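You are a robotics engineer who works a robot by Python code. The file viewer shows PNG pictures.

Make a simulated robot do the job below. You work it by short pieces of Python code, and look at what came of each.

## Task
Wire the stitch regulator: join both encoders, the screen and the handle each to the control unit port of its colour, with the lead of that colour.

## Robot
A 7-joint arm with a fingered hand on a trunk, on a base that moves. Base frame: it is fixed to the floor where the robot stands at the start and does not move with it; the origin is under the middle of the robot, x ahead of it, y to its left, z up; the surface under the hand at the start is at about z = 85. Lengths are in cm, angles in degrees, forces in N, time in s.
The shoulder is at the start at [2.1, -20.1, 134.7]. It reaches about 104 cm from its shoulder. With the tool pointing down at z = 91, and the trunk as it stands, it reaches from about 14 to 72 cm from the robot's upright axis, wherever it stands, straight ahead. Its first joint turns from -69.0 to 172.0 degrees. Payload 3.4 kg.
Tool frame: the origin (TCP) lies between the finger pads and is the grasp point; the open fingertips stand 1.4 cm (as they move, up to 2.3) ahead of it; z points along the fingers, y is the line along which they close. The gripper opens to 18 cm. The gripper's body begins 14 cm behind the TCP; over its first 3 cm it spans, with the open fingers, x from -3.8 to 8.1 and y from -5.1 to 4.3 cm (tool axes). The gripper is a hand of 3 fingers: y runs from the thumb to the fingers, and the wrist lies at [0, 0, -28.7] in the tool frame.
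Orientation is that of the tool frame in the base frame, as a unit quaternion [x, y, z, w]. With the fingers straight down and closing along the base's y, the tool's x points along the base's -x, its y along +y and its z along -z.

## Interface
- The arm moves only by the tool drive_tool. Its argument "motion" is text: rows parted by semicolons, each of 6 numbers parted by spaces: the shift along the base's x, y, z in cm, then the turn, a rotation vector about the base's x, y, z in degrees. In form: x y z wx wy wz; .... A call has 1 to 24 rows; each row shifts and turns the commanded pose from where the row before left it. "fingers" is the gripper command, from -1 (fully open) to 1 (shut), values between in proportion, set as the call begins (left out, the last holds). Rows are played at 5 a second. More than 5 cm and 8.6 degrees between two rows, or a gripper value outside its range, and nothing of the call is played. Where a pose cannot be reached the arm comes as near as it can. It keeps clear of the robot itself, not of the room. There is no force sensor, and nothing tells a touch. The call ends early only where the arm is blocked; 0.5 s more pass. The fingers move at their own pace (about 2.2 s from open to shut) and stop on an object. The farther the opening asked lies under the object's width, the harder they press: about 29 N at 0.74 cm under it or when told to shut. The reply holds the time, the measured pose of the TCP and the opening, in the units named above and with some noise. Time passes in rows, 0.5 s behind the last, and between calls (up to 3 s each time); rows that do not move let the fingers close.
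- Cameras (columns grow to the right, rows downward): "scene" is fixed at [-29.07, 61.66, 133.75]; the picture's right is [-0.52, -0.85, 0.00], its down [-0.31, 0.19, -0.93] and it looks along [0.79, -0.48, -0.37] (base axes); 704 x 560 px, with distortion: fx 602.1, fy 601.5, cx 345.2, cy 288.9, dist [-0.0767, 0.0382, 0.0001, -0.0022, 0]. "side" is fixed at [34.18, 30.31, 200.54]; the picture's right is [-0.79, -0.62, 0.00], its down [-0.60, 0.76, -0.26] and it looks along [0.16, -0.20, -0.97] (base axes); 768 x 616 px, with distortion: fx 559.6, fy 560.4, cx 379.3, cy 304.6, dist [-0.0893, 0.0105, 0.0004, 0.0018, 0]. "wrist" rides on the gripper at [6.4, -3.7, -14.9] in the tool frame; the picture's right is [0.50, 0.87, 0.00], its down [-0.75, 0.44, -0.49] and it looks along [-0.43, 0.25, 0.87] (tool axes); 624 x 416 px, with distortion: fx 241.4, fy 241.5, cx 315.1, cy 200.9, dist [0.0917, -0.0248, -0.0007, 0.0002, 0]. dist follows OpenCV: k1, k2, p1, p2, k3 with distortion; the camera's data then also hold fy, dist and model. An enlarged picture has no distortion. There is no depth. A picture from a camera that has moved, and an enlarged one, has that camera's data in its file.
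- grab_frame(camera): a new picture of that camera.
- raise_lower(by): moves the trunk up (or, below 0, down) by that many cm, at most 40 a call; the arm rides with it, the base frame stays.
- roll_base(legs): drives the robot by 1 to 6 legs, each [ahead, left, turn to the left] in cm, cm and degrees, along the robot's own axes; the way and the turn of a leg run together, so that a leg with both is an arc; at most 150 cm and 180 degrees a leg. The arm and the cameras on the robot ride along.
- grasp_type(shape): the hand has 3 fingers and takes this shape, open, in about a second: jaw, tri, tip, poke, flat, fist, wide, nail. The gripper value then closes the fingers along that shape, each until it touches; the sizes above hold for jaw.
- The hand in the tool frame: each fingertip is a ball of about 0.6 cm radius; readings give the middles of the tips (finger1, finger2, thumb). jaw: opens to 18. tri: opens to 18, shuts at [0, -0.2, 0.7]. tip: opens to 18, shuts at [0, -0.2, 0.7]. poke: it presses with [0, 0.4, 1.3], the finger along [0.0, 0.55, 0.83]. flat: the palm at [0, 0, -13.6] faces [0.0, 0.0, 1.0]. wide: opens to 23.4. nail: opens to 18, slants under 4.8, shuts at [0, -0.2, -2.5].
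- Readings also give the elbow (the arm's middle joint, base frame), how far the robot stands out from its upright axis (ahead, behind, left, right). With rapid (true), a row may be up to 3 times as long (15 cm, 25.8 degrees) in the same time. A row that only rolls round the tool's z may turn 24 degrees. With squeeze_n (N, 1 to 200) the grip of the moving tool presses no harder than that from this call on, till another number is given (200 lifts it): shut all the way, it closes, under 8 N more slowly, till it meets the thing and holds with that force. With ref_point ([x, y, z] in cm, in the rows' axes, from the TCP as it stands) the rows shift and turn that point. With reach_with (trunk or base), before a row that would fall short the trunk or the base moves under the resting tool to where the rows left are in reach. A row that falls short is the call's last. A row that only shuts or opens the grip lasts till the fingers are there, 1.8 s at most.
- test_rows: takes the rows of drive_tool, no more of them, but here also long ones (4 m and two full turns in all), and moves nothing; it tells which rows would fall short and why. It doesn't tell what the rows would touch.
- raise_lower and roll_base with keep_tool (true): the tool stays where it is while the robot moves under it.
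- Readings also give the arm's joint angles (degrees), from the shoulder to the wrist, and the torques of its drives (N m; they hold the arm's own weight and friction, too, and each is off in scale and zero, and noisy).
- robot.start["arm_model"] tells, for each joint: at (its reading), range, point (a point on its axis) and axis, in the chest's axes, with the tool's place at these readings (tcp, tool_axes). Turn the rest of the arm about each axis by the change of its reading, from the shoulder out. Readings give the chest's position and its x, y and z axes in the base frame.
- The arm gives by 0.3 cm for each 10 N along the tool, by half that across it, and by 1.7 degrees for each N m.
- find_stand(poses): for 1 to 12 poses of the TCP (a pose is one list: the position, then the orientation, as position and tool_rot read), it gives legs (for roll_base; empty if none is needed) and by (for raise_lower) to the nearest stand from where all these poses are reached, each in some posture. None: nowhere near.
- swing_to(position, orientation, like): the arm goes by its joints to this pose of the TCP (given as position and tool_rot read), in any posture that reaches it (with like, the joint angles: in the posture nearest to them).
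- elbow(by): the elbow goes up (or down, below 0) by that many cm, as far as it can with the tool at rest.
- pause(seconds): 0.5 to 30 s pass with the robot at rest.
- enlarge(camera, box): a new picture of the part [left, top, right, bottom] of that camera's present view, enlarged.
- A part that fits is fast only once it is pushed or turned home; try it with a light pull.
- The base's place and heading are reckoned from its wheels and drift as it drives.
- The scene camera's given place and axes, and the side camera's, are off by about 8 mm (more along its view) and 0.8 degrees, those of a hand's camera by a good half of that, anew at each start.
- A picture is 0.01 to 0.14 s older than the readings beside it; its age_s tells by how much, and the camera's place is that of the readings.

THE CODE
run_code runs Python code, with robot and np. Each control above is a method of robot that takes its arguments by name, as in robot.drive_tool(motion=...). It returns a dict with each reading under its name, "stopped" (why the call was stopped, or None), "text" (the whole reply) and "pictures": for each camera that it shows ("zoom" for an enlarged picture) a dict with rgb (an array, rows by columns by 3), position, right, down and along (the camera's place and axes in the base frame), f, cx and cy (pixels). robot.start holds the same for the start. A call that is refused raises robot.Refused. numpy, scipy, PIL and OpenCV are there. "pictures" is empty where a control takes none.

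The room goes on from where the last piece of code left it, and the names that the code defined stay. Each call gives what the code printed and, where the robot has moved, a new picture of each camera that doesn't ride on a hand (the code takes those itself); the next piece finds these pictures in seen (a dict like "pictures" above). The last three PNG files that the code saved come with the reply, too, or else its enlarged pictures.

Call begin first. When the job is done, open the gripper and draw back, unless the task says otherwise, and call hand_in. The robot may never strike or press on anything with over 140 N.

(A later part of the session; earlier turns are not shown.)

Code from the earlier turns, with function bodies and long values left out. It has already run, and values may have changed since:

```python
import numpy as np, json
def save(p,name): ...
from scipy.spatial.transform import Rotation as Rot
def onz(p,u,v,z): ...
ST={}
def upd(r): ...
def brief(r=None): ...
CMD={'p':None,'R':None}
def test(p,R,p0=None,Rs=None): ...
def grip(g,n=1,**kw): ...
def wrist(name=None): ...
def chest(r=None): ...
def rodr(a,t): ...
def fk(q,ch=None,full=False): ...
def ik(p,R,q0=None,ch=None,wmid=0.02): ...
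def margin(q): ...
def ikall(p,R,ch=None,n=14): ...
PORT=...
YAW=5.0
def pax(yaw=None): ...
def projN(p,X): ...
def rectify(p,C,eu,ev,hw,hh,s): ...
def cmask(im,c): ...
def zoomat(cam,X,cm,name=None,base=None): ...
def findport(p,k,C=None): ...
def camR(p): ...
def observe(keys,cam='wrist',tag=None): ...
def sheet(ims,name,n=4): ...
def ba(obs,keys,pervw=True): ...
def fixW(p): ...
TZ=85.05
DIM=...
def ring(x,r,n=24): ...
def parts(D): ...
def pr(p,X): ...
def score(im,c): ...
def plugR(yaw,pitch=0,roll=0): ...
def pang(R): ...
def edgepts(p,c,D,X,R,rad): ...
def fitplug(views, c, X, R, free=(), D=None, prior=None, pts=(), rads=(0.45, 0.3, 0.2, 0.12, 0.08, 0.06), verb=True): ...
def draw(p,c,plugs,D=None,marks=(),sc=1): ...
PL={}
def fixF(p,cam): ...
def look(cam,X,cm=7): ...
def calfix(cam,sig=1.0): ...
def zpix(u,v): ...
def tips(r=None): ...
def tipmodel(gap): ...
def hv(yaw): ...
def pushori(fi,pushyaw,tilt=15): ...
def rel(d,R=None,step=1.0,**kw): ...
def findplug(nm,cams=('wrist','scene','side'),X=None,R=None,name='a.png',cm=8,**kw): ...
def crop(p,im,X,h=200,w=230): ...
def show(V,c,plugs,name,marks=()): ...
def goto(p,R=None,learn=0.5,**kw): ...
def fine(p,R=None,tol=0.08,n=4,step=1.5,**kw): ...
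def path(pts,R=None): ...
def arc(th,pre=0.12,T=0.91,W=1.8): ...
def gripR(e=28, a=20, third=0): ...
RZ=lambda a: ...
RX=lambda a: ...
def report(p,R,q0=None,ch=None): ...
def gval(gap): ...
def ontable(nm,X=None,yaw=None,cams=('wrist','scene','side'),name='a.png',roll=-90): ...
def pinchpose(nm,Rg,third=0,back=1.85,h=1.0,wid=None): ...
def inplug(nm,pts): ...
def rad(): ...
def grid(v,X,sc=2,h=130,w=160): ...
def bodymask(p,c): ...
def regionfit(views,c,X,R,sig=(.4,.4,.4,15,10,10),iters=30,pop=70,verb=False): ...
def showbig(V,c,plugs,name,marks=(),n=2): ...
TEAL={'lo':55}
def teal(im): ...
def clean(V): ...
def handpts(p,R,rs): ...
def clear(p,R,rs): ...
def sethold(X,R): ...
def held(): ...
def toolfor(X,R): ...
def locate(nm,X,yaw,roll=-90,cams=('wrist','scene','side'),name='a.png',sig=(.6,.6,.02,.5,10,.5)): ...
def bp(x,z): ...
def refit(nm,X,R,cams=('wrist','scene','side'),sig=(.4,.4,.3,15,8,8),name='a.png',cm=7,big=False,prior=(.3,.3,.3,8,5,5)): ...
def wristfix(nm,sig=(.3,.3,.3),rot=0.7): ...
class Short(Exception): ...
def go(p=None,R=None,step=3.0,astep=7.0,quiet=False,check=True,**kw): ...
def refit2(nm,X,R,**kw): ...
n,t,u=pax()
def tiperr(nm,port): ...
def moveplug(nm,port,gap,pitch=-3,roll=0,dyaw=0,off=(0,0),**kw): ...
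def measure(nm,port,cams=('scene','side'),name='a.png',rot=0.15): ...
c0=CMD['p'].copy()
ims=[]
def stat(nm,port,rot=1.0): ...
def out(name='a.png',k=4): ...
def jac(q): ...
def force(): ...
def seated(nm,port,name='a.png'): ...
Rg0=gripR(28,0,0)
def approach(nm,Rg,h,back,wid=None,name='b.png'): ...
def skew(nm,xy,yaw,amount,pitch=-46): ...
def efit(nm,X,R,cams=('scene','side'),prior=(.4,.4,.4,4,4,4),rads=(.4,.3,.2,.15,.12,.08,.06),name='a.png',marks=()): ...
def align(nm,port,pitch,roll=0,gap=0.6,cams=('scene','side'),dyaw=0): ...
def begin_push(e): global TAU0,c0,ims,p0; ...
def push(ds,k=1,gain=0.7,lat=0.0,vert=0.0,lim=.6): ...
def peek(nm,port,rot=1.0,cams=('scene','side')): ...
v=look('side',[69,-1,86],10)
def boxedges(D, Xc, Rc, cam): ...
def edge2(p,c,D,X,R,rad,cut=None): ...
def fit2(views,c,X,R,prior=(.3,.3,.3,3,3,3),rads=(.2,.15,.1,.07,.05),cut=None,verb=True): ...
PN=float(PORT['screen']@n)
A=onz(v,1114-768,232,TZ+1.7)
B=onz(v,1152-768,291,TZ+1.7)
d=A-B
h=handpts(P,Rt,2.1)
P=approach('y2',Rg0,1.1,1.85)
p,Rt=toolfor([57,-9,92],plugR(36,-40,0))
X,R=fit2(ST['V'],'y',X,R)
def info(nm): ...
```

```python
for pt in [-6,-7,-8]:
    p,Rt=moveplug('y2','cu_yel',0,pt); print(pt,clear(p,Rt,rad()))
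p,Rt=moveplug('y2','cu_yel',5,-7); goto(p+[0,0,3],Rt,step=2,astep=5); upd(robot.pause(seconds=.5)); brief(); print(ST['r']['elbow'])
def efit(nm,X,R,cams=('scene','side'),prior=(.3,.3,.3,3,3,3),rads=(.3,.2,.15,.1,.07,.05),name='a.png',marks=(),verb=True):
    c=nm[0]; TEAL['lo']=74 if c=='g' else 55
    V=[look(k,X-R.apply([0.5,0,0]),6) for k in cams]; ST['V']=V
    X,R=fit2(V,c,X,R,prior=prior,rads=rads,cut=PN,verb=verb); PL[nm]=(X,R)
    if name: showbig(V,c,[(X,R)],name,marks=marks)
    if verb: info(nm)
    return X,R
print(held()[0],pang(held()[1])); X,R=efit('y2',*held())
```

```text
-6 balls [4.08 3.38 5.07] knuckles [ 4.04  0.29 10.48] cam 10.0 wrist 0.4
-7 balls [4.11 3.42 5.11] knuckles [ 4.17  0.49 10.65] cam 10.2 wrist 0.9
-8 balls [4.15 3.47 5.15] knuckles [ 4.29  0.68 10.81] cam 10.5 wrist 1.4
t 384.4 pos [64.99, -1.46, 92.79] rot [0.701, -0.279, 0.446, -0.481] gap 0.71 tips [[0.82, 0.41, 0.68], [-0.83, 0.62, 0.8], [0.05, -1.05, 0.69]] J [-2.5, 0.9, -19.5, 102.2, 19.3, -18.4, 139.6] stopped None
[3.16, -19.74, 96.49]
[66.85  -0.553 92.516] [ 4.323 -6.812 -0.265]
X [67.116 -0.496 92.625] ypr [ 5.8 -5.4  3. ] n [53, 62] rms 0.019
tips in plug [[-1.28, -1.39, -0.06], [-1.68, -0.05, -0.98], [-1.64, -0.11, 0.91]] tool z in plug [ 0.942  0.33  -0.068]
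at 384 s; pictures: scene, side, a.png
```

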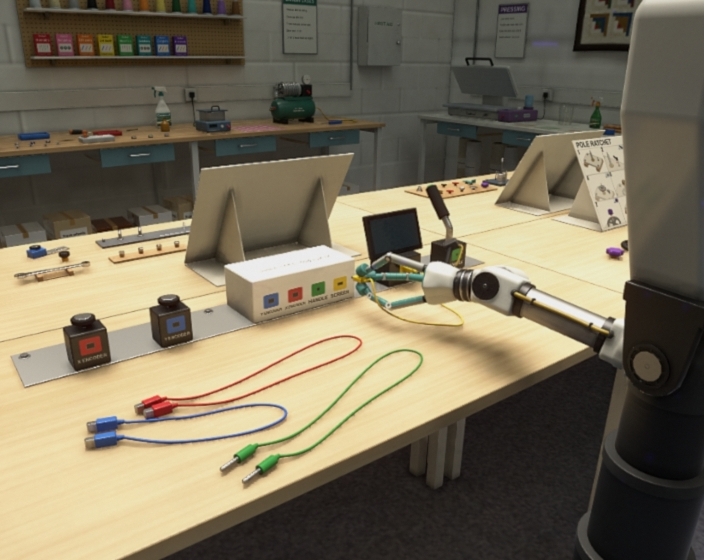

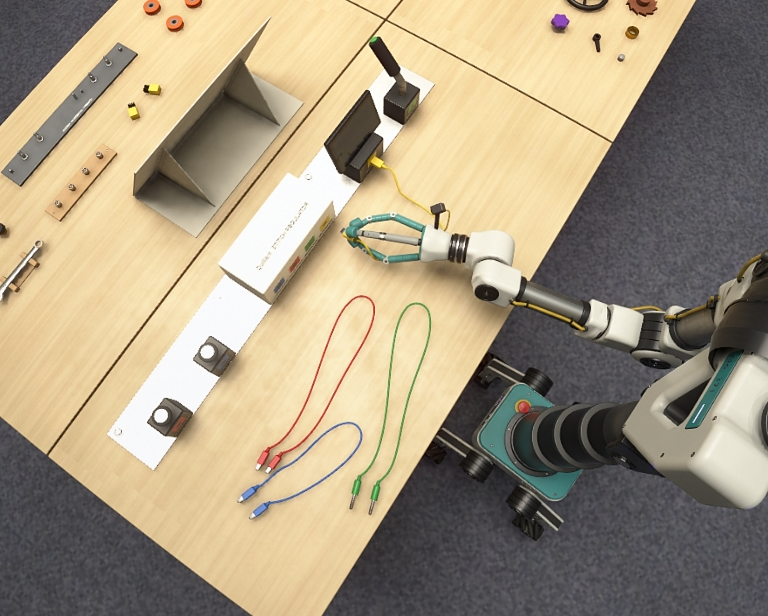

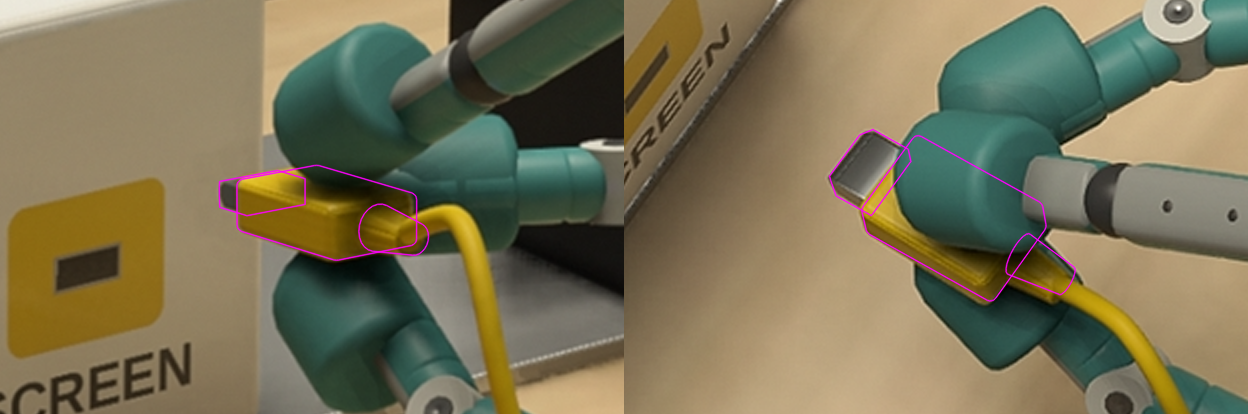

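```python
sethold(X,R); grip(1.0,6,squeeze_n=15); print(rad()); upd(robot.pause(seconds=1)); print(rad())
X,R=efit('y2',*held(),prior=(.3,.3,.3,5,5,5))
```

```text
gap 0.51 tips [[0.46, 0.2, 0.56], [-0.48, 0.84, 0.67], [-0.03, -0.84, 0.69]] pos [65.0, -1.43, 92.8]
[0.502 0.967 0.841]
[0.502 0.967 0.841]
X [67.07  -0.513 92.55 ] ypr [ 4.8 -4.5 -3.9] n [54, 55] rms 0.018
tips in plug [[-1.45, -1.04, -0.03], [-1.63, -0.37, -0.95], [-1.59, -0.23, 0.78]] tool z in plug [ 0.934  0.354 -0.041]
at 387 s; pictures: scene, side, a.png
```

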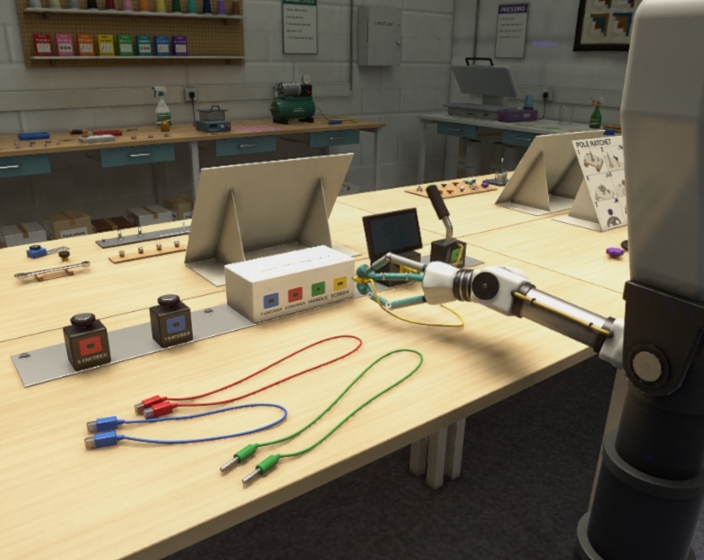

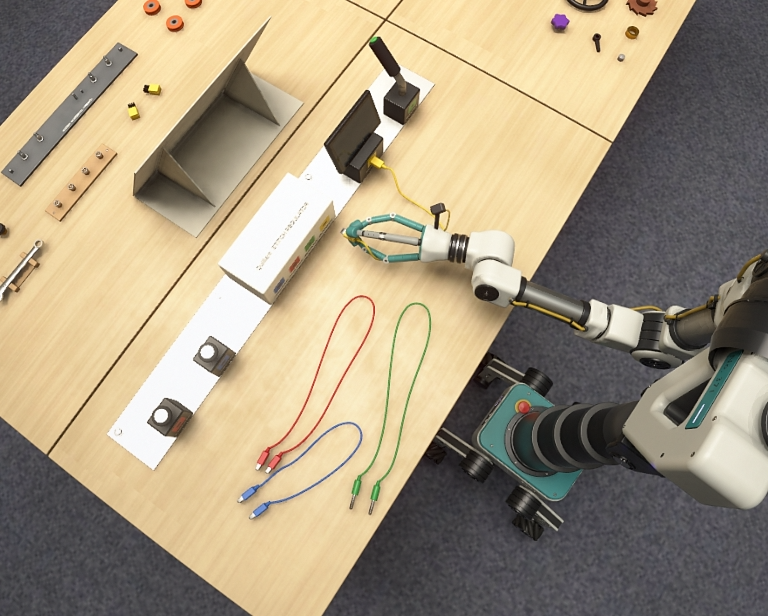

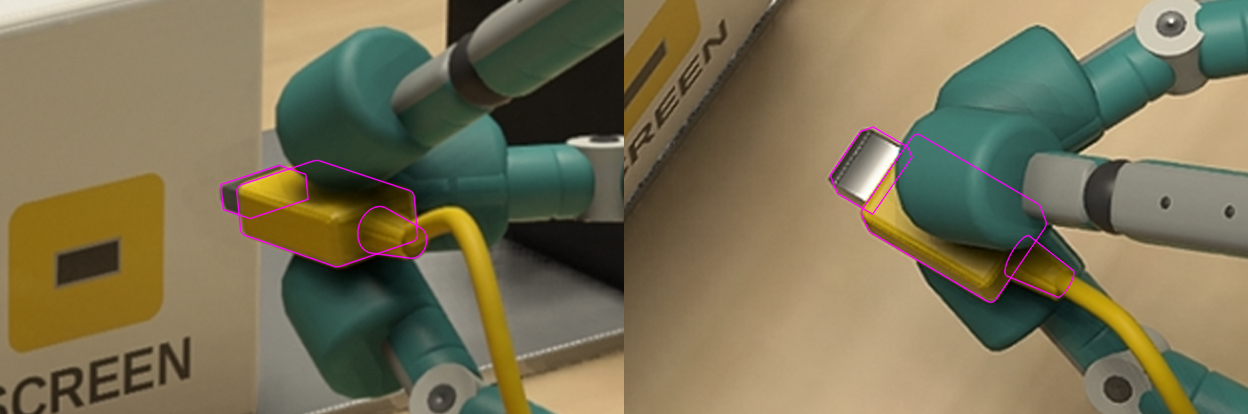

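```python
AIM=np.array([0,0.03,0.04])
def measure(nm,port,cams=('scene','side'),name='a.png',rot=0.7,keep=True):
    X,R=held(); X,R2=efit(nm,X,R,cams,prior=(.2,.2,.2,rot,rot,rot),rads=(.25,.18,.12,.08,.05),name=name,marks=[PORT[port]],verb=False)
    sethold(X,R2)
    e=tiperr(nm,port)-AIM; print('tip-port n,t,z',e,'| ypr',pang(R2).round(1),'| r',rad().round(2),'| pinch',inplug(nm,tips())[1:].mean(0).round(2),'n',[len(v['_E']) for v in ST['V']])
    return e
def moveplug(nm,port,gap,pitch=-3,roll=0,dyaw=0):
    R=plugR(YAW+dyaw,pitch,roll); X=PORT[port]-n*gap+t*AIM[1]+u*AIM[2]-R.apply([DIM[nm[0]]['S'],0,0]); return toolfor(X,R)
def creep(nm,port,gaps,cams=('scene','side'),tol=0.07):
    e=tiperr(nm,port)-AIM
    for g in gaps:
        rel(-(t*e[1]+u*e[2])*0.7+n*(-g-e[0]),step=.15); e=measure(nm,port,cams)
    return e
sethold(X,R)
p,Rt=moveplug('y2','cu_yel',0,-6.5); print(clear(p,Rt,rad()))
p,Rt=moveplug('y2','cu_yel',2.2,-6.5); goto(p+[0,0,.8],Rt,step=1); fine(p,n=2); measure('y2','cu_yel',name='b.png',rot=1.5); brief()
e=creep('y2','cu_yel',[1.2,0.6,0.3]); print(clear(ST['p'],ST['R'],rad()))
```

```text
balls [4.09 3.51 5.  ] knuckles [ 3.84  0.85 10.76] cam 10.0 wrist 1.1
fine: err [-0.013 -0.085  0.022] bias [ 0.354  0.038 -0.173] iters 1
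tip-port n,t,z [-2.286  0.001 -0.049] | ypr [ 3.5 -7.3 -4.4] | r [0.5  0.97 0.84] | pinch [-1.54 -0.45 -0.08] n [57, 64]
t 389.2 pos [67.62, -1.48, 89.98] rot [0.695, -0.304, 0.425, -0.494] gap 0.51 tips [[0.46, 0.2, 0.56], [-0.48, 0.84, 0.67], [-0.03, -0.84, 0.69]] J [1.5, 1.0, -19.5, 94.8, 24.1, -15.5, 139.8] stopped None
tip-port n,t,z [-1.197 -0.028 -0.223] | ypr [ 3.1 -6.4 -4.6] | r [0.5  0.97 0.84] | pinch [-1.52 -0.38 -0.11] n [66, 43]
tip-port n,t,z [-0.663  0.094  0.009] | ypr [ 4.6 -6.6 -4.6] | r [0.5  0.97 0.84] | pinch [-1.38 -0.32 -0.07] n [66, 76]
tip-port n,t,z [-0.355  0.017  0.101] | ypr [ 4.6 -6.8 -4.6] | r [0.5  0.97 0.84] | pinch [-1.44 -0.39 -0.12] n [62, 79]
balls [4.18 3.59 5.09] knuckles [ 3.99  0.95 10.86] cam 10.2 wrist 1.3
at 394 s; pictures: scene, side, b.png, a.png
```

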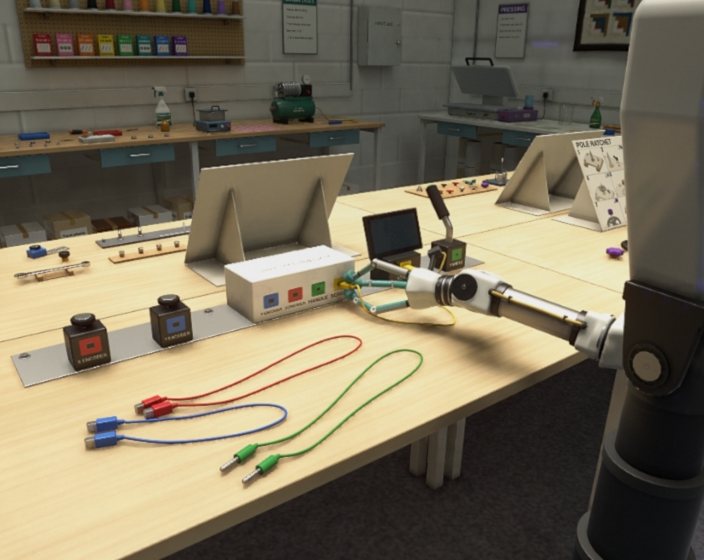

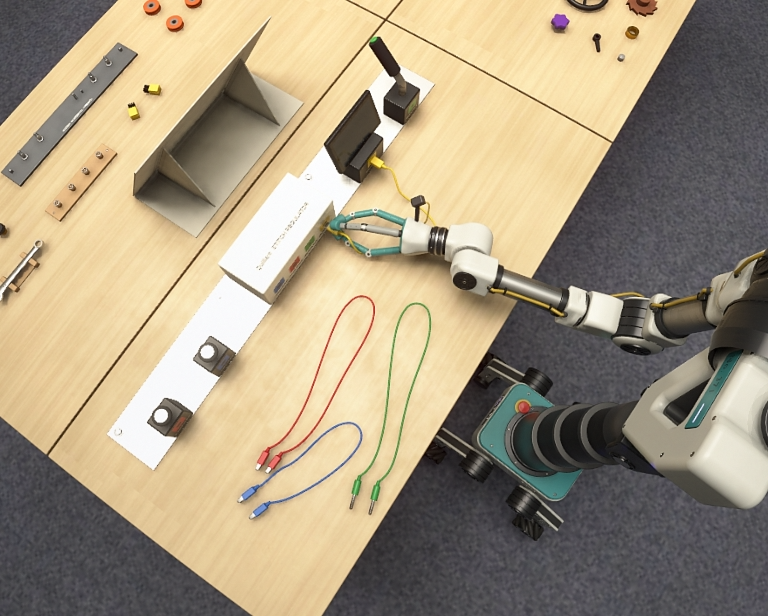

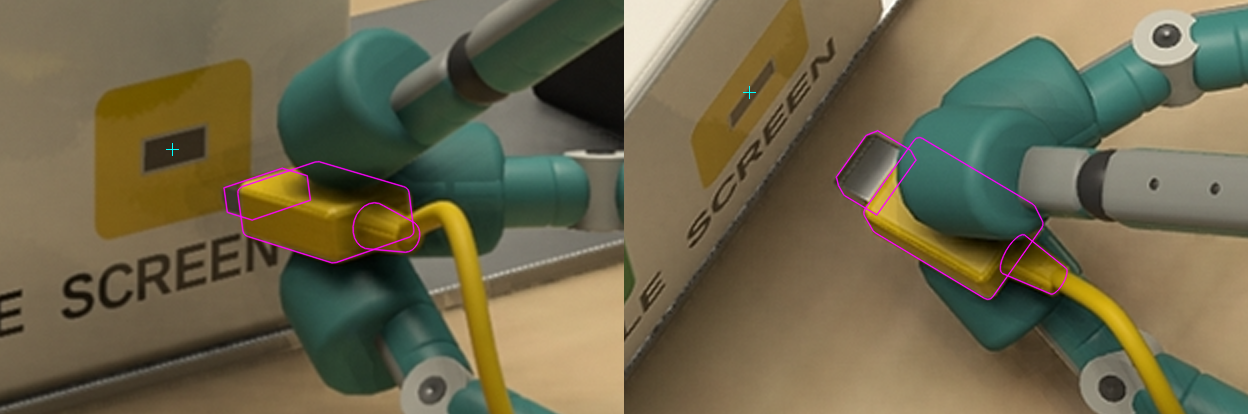

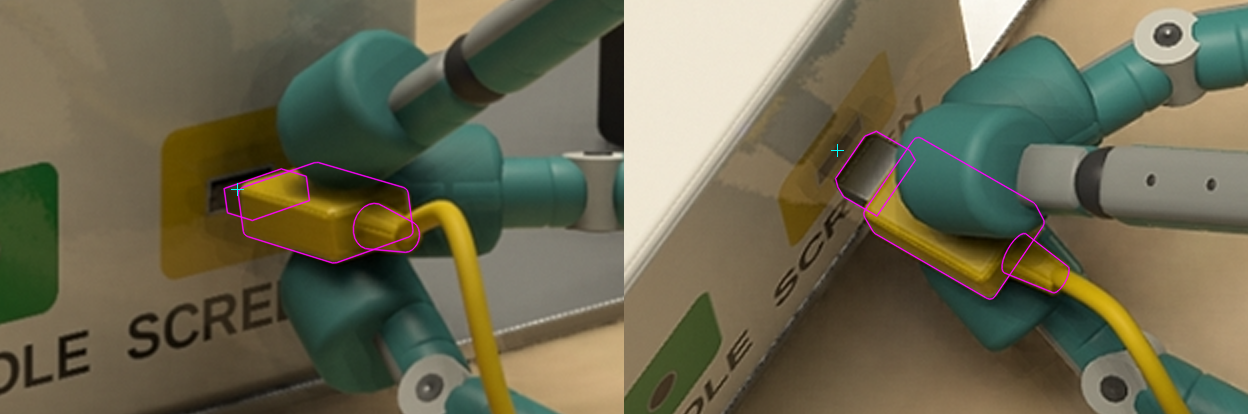

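```python
p,Rt=moveplug('y2','cu_yel',0.55,-6,-1.0); goto(p,Rt,learn=0,step=.3); measure('y2','cu_yel',rot=1.2); print(clear(ST['p'],ST['R'],rad()))
e=creep('y2','cu_yel',[0.25]); begin_push(e)
e=creep('y2','cu_yel',[0.0]); print(force())
e=creep('y2','cu_yel',[-0.28]); print(force())
```

```text
tip-port n,t,z [-0.482 -0.039 -0.051] | ypr [ 4.7 -5.6 -1.8] | r [0.5  0.97 0.84] | pinch [-1.54 -0.29 -0.12] n [66, 85]
balls [3.93 3.4  4.88] knuckles [ 3.22  0.66 10.49] cam 9.2 wrist 0.1
tip-port n,t,z [-0.288  0.17  -0.064] | ypr [ 4.7 -5.5 -1.9] | r [0.5  0.97 0.84] | pinch [-1.4 -0.4 -0.1] n [66, 85]
tip-port n,t,z [ 0.001  0.002 -0.016] | ypr [ 4.9 -6.  -2.2] | r [0.5  0.97 0.84] | pinch [-1.42 -0.42 -0.1 ] n [63, 71]
[-2.2  0.3  0.7]
tip-port n,t,z [ 0.164 -0.014  0.04 ] | ypr [ 6.7 -4.2 -2.7] | r [0.43 0.97 0.8 ] | pinch [-1.52 -0.38 -0.2 ] n [52, 69]
[ 2.7  1.3 -0.8]
at 398 s; pictures: scene, side, a.png
```

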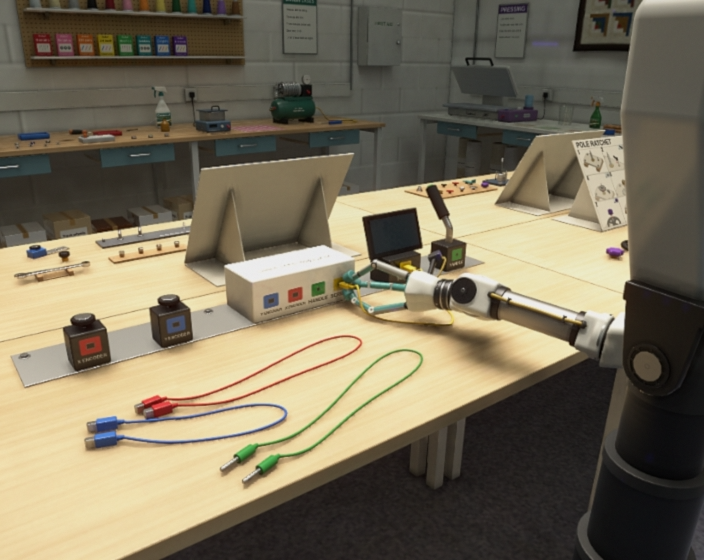

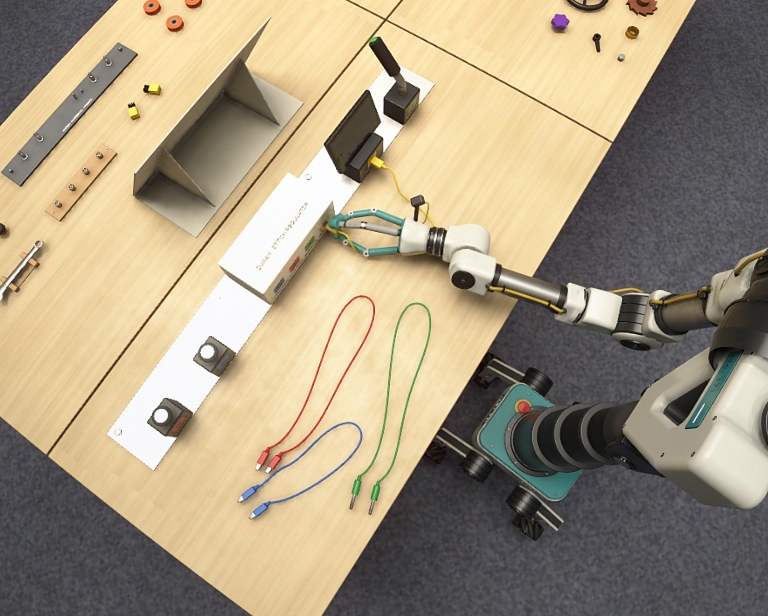

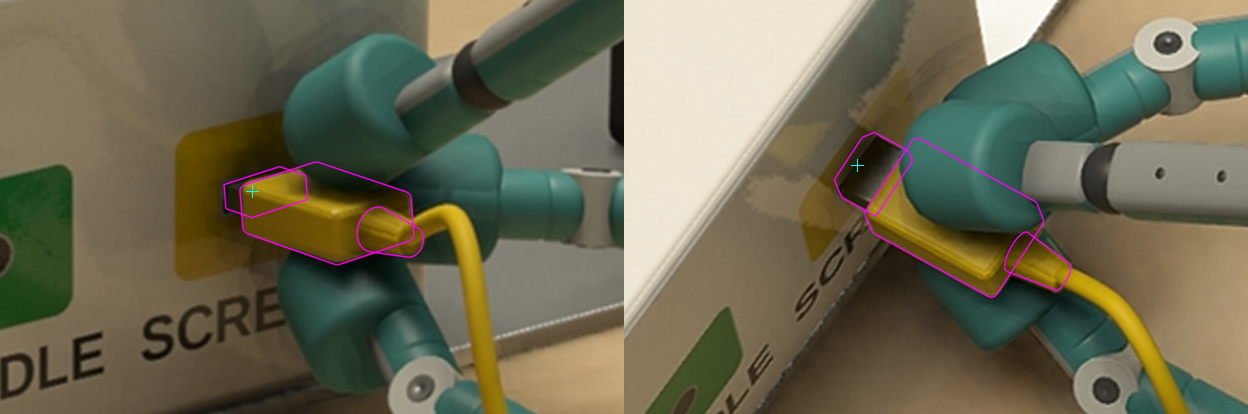

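```python
def shove(nm,port,ds,k,cams=('scene','side'),pitch=-3,Fmax=19):
    S=DIM[nm[0]]['S']
    for i in range(k):
        a=pang(PL[nm][1]); lt=np.clip(np.radians(a[0]-YAW)*2.6*0.9,-.15,.15); lz=np.clip(np.radians(a[1]-pitch)*2.6*0.6,-.08,.08)
        rel(n*ds+t*(lt+0.15*ds)+u*lz,step=.1); Xp,Rp_=PL[nm]; Xh,Rh=held()
        sethold((Xp+Xh)/2,Rp_); e=measure(nm,port,cams,rot=1.5); F=force(); dc=CMD['p']-c0; print('    cmd',np.round([dc@n,dc@t,dc[2]],2),'F',F)
        ims.extend([crop(v,v['rgb'],PORT[port]-n,h=100,w=150) for v in ST['V']])
        if e[0]>S-0.2 or F[0]>Fmax or abs(pang(PL[nm][1])[0]-YAW)>7: break
    return e
e=shove('y2','cu_yel',0.17,2); out('b.png',4)
```

```text
tip-port n,t,z [0.25  0.034 0.041] | ypr [ 9.4 -2.1 -3.5] | r [0.4  0.89 0.86] | pinch [-1.36 -0.57 -0.01] n [55, 73]
    cmd [ 0.45  0.14 -0.04] F [ 5.6  3.3 -1. ]
tip-port n,t,z [0.263 0.037 0.058] | ypr [10.  -1.9 -3.4] | r [0.31 0.89 0.86] | pinch [-1.41 -0.6  -0.01] n [53, 72]
    cmd [ 0.62  0.32 -0.02] F [ 8.   5.1 -1.6]
at 400 s; pictures: scene, side, a.png, b.png
```

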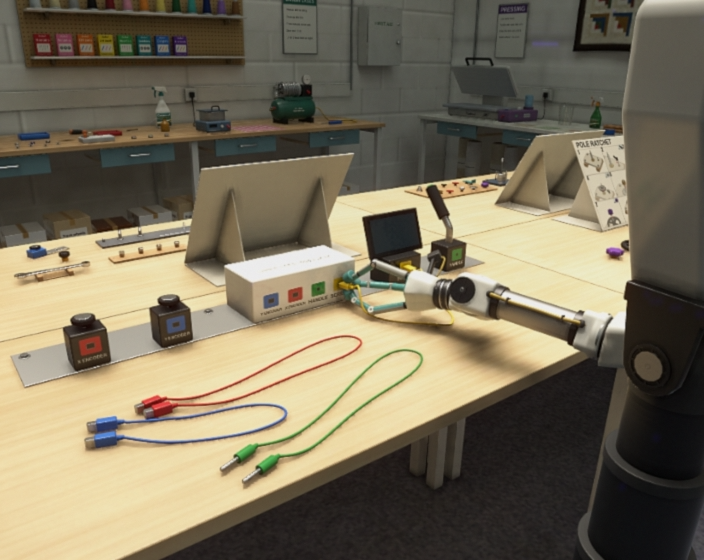

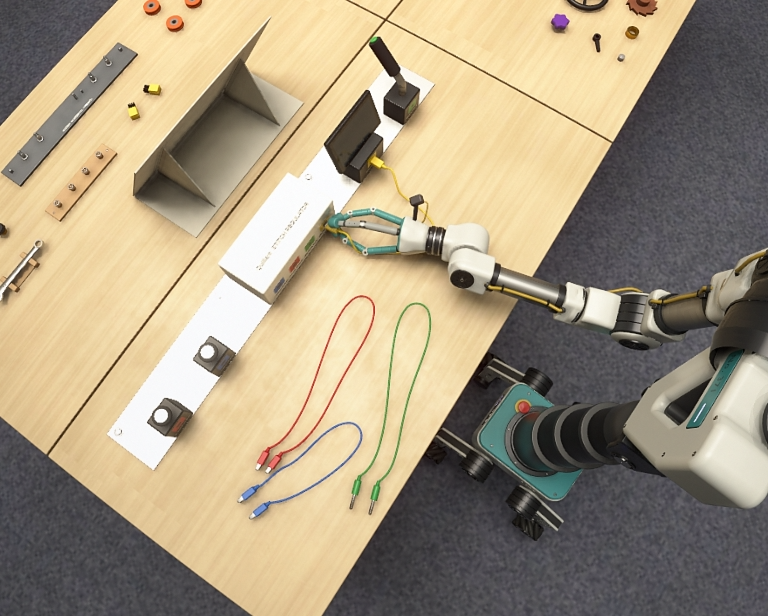

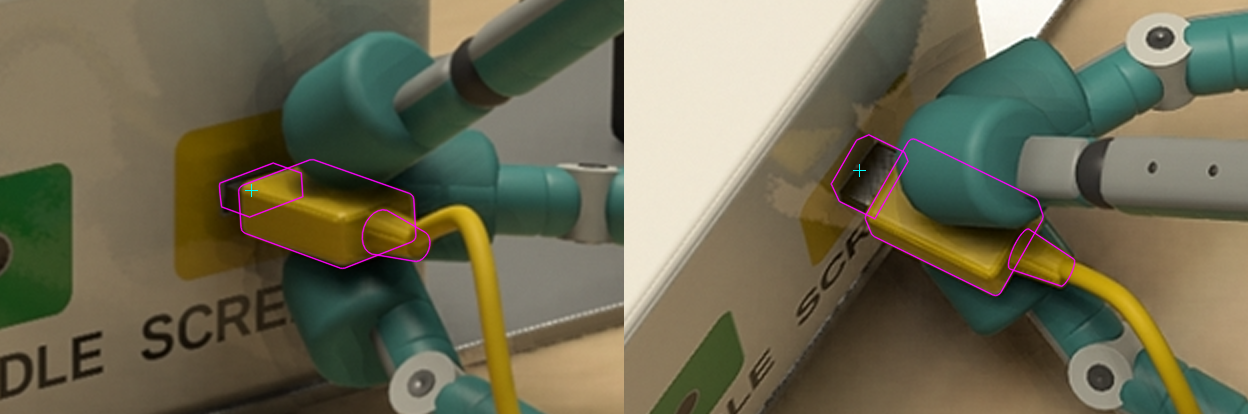

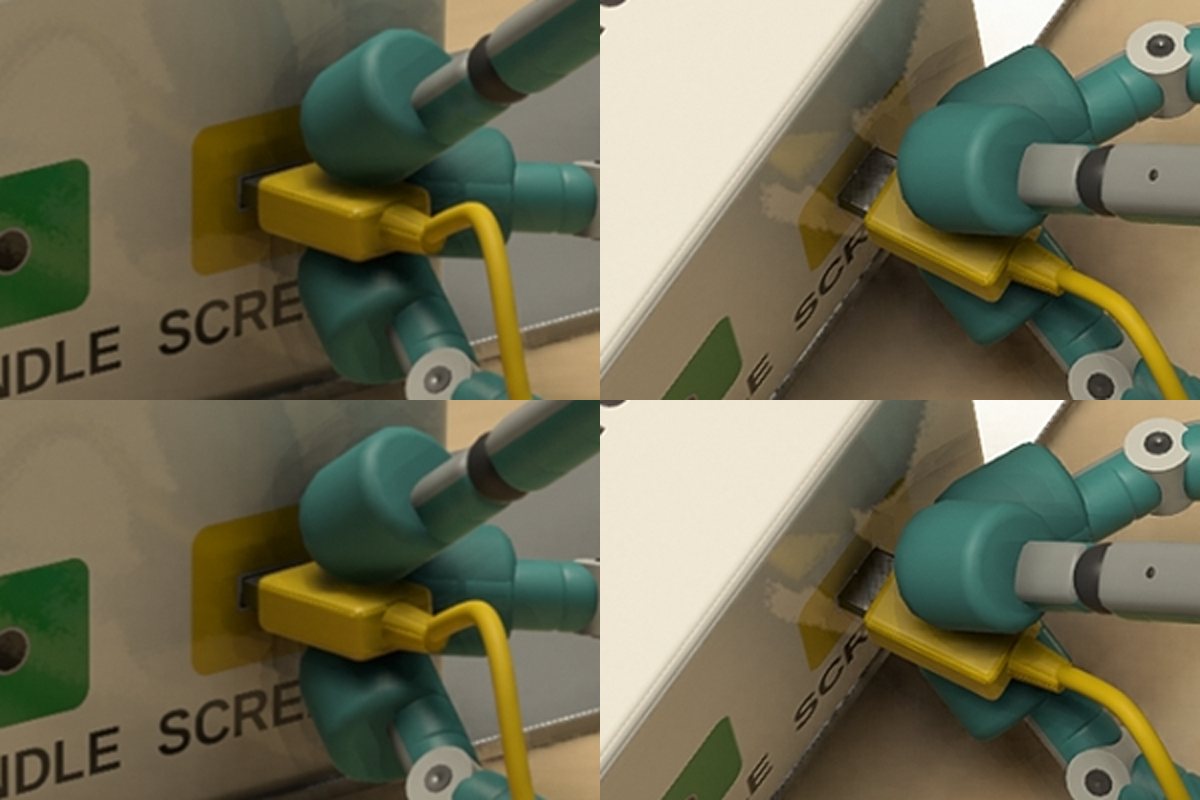

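```python
def turn(nm,port,dyaw=0,dpitch=0,droll=0,dn=0,cams=('scene','side')):
    X,R=PL[nm]; tip=X+R.apply([DIM[nm[0]]['S'],0,0]); Q=Rot.from_rotvec(u*dyaw-t*dpitch+n*droll,degrees=True)
    off=CMD['p']-ST['p']; pn=tip+Q.apply(ST['p']-tip)+off+n*dn
    go(pn,Q*CMD['R'],step=.1,astep=1.0,quiet=True); e=measure(nm,port,cams,rot=1.5); print('    F',force(),clear(ST['p'],ST['R'],rad())[-45:])
    ims.extend([crop(v,v['rgb'],PORT[port]-n,h=100,w=150) for v in ST['V']]); return e
e=turn('y2','cu_yel',dyaw=-2,dpitch=-1.5,droll=4)
e=turn('y2','cu_yel',dyaw=-2,dn=0.08); out('b.png',4)
```

```text
tip-port n,t,z [0.284 0.002 0.039] | ypr [ 5.8 -2.9 -1.6] | r [0.45 0.98 0.86] | pinch [-1.49 -0.61 -0.03] n [55, 73]
    F [1.4 6.6 0.8] nuckles [ 2.93  1.04 10.66] cam 8.9 wrist 0.3
tip-port n,t,z [0.296 0.169 0.087] | ypr [ 1.7 -1.3 -0.3] | r [0.43 0.44 0.25] | pinch [-1.01 -0.5  -0.11] n [15, 14]
    F [-0.9  3.  -0.2] nuckles [ 2.81  1.12 10.22] cam 8.8 wrist 0.1
at 402 s; pictures: scene, side, a.png, b.png
```

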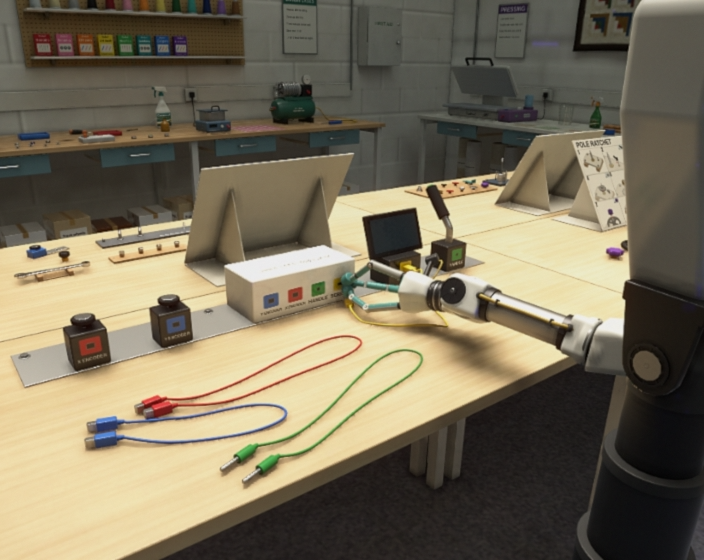

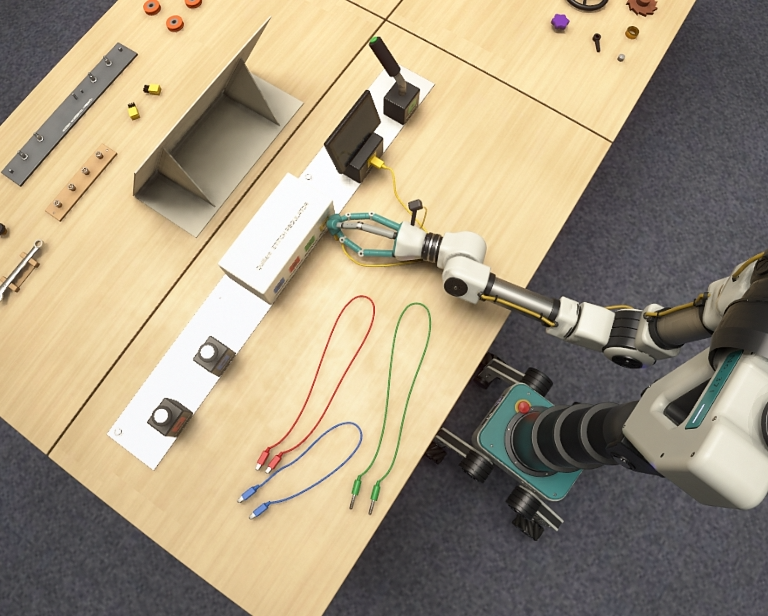

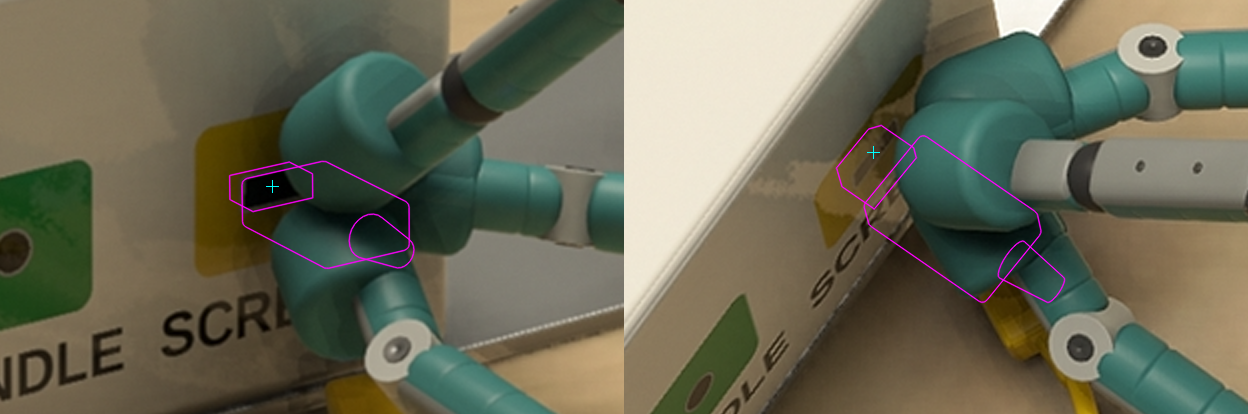

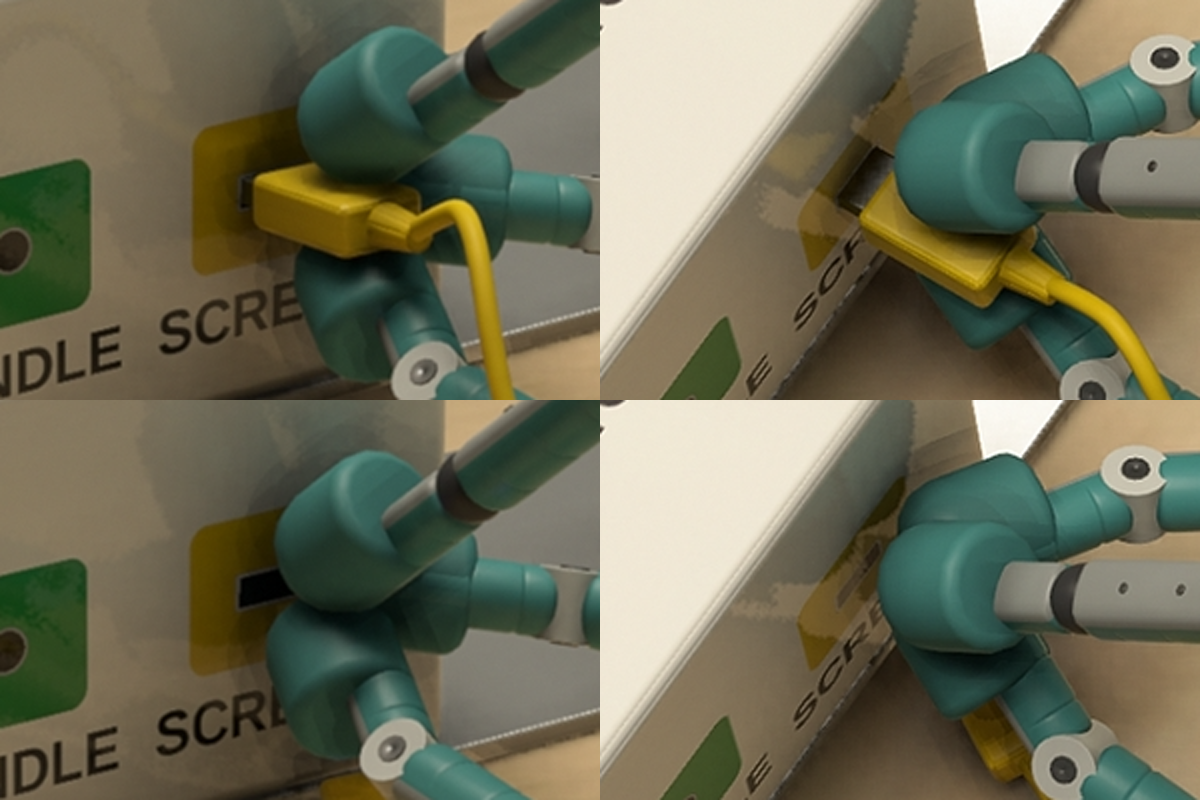

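```python
rel(-n*1.5+u*0.6,step=.5)
sheet([look('scene',PORT['cu_yel']-n*6-u*3,16)['rgb'],look('side',PORT['cu_yel']-n*6-u*3,16)['rgb']],'b.png')
rel(-n*3+u*5,step=1.5); grip(gval(3.0),2,squeeze_n=200); goto([55,-12,103],RZ(25)*RX(30)*Rg0); brief()
v=look('side',[69,-1,86],10); v2=look('scene',[69,-1,86],10); sheet([v['rgb'],v2['rgb']],'a.png')
```

```text
gap 3.15 tips [[1.73, 1.02, 0.75], [-1.81, 1.08, 0.66], [0.02, -2.21, 0.67]] pos [66.01, -1.32, 95.44]
t 409.2 pos [55.07, -12.16, 102.91] rot [0.794, 0.264, 0.51, -0.2] gap 3.13 tips [[1.73, 1.02, 0.75], [-1.87, 1.09, 0.69], [0.02, -2.21, 0.67]] J [3.3, 56.2, -34.0, 131.4, 23.0, -29.1, 117.8] stopped None
at 409 s; pictures: scene, side, b.png, a.png
```

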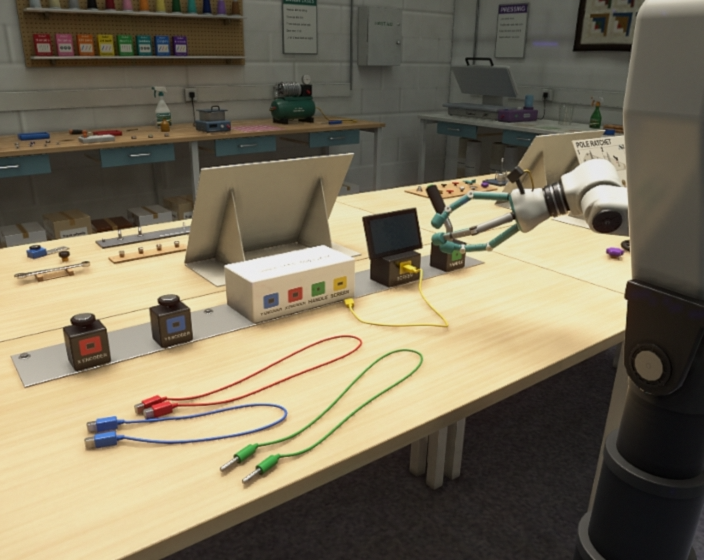

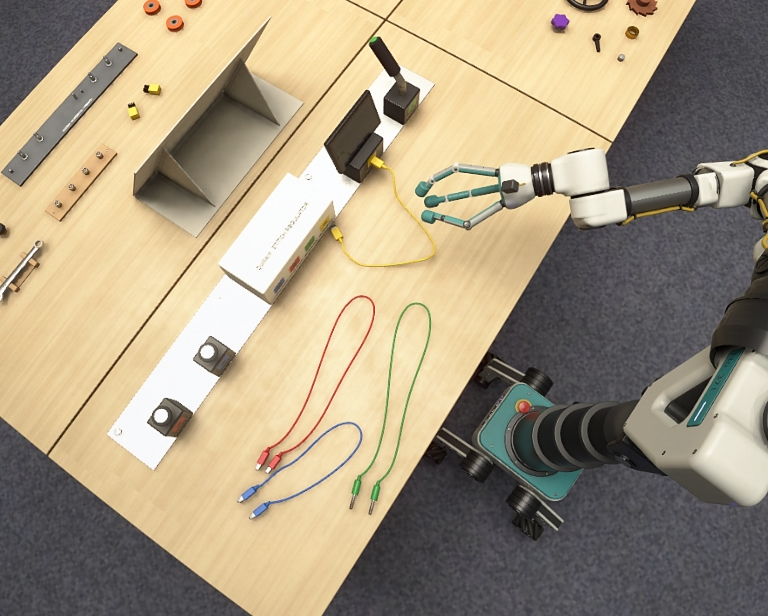

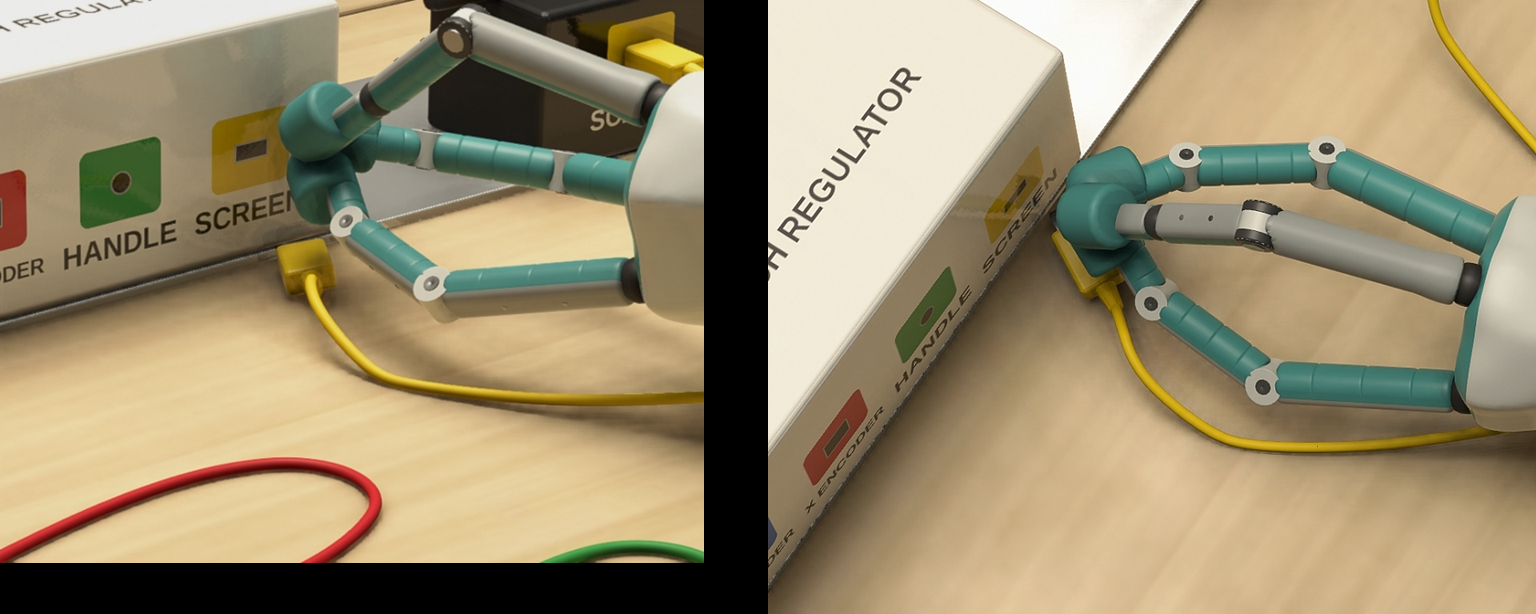

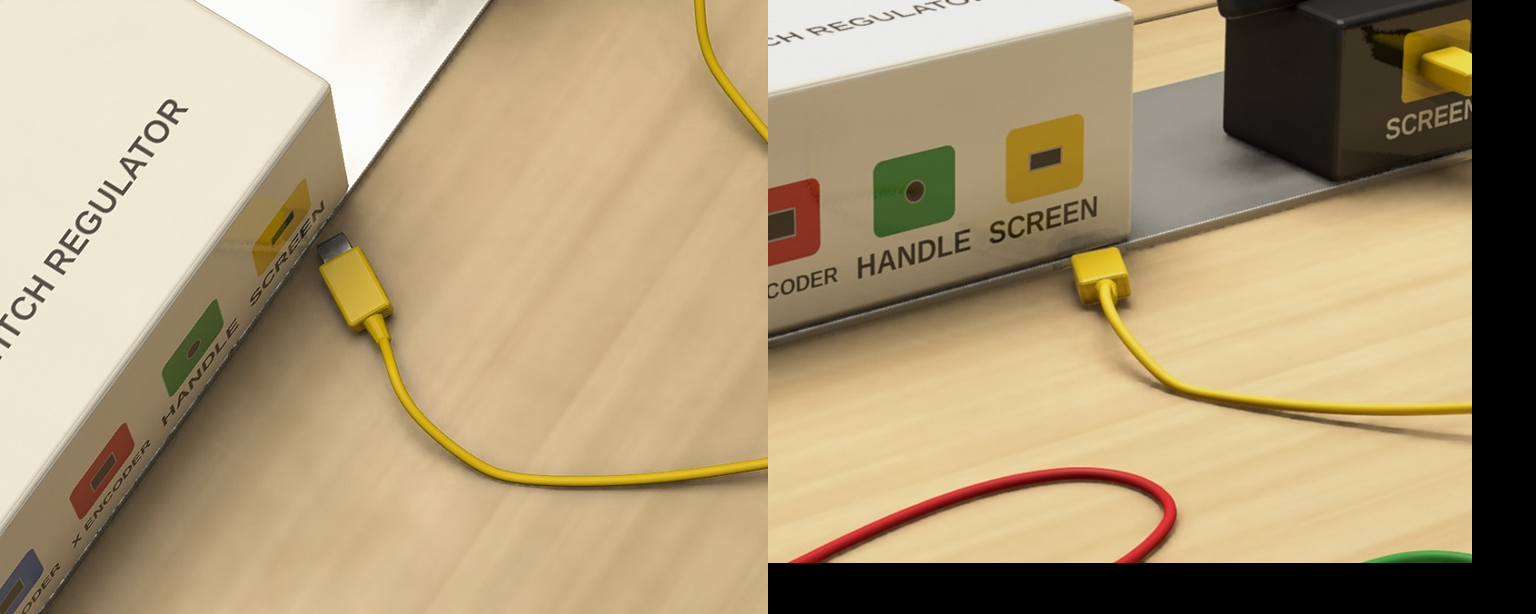

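```python
print(ST['r']['text'])
a=robot.grab_frame(camera='scene')['pictures']['scene']; save(a,'s1.png')
b=robot.grab_frame(camera='side')['pictures']['side']; save(b,'s2.png')
V=[look(k,np.array([70.5,-1,85.5]),10) for k in ('scene','side')]
sheet([v['rgb'] for v in V],'a.png',2)
```

```text
t: 409.2
position: [55.07, -12.16, 102.91]
tool_rot: [0.794, 0.264, 0.51, -0.2]
finger_gap: 3.13
shape: jaw
fingertips: [[1.73, 1.02, 0.75], [-1.87, 1.09, 0.69], [0.02, -2.21, 0.67]]
joint angles: [3.3, 56.2, -34.0, 131.4, 23.0, -29.1, 117.8]
joint torques: [11.81, 9.6, 7.73, 7.36, -0.9, 1.18, -0.17]
elbow: [6.13, -51.05, 112.32]
joints allow a turn about the tool's z of: [120.0, -360.0]
trunk travel left (down, up): [-45.8, 8.5]
robot x, y, heading: [-0.25, -0.01, 0.3]
stands out: [57.7, 25.6, 23.8, 60.0]
chest position: [0.31, -0.71, 135.03]
chest axes: [[1.0, 0.0, -0.0055], [0.0, 1.0, 0.005], [0.0055, -0.005, 1.0]]
at 409 s; pictures: s1.png, s2.png, a.png
```

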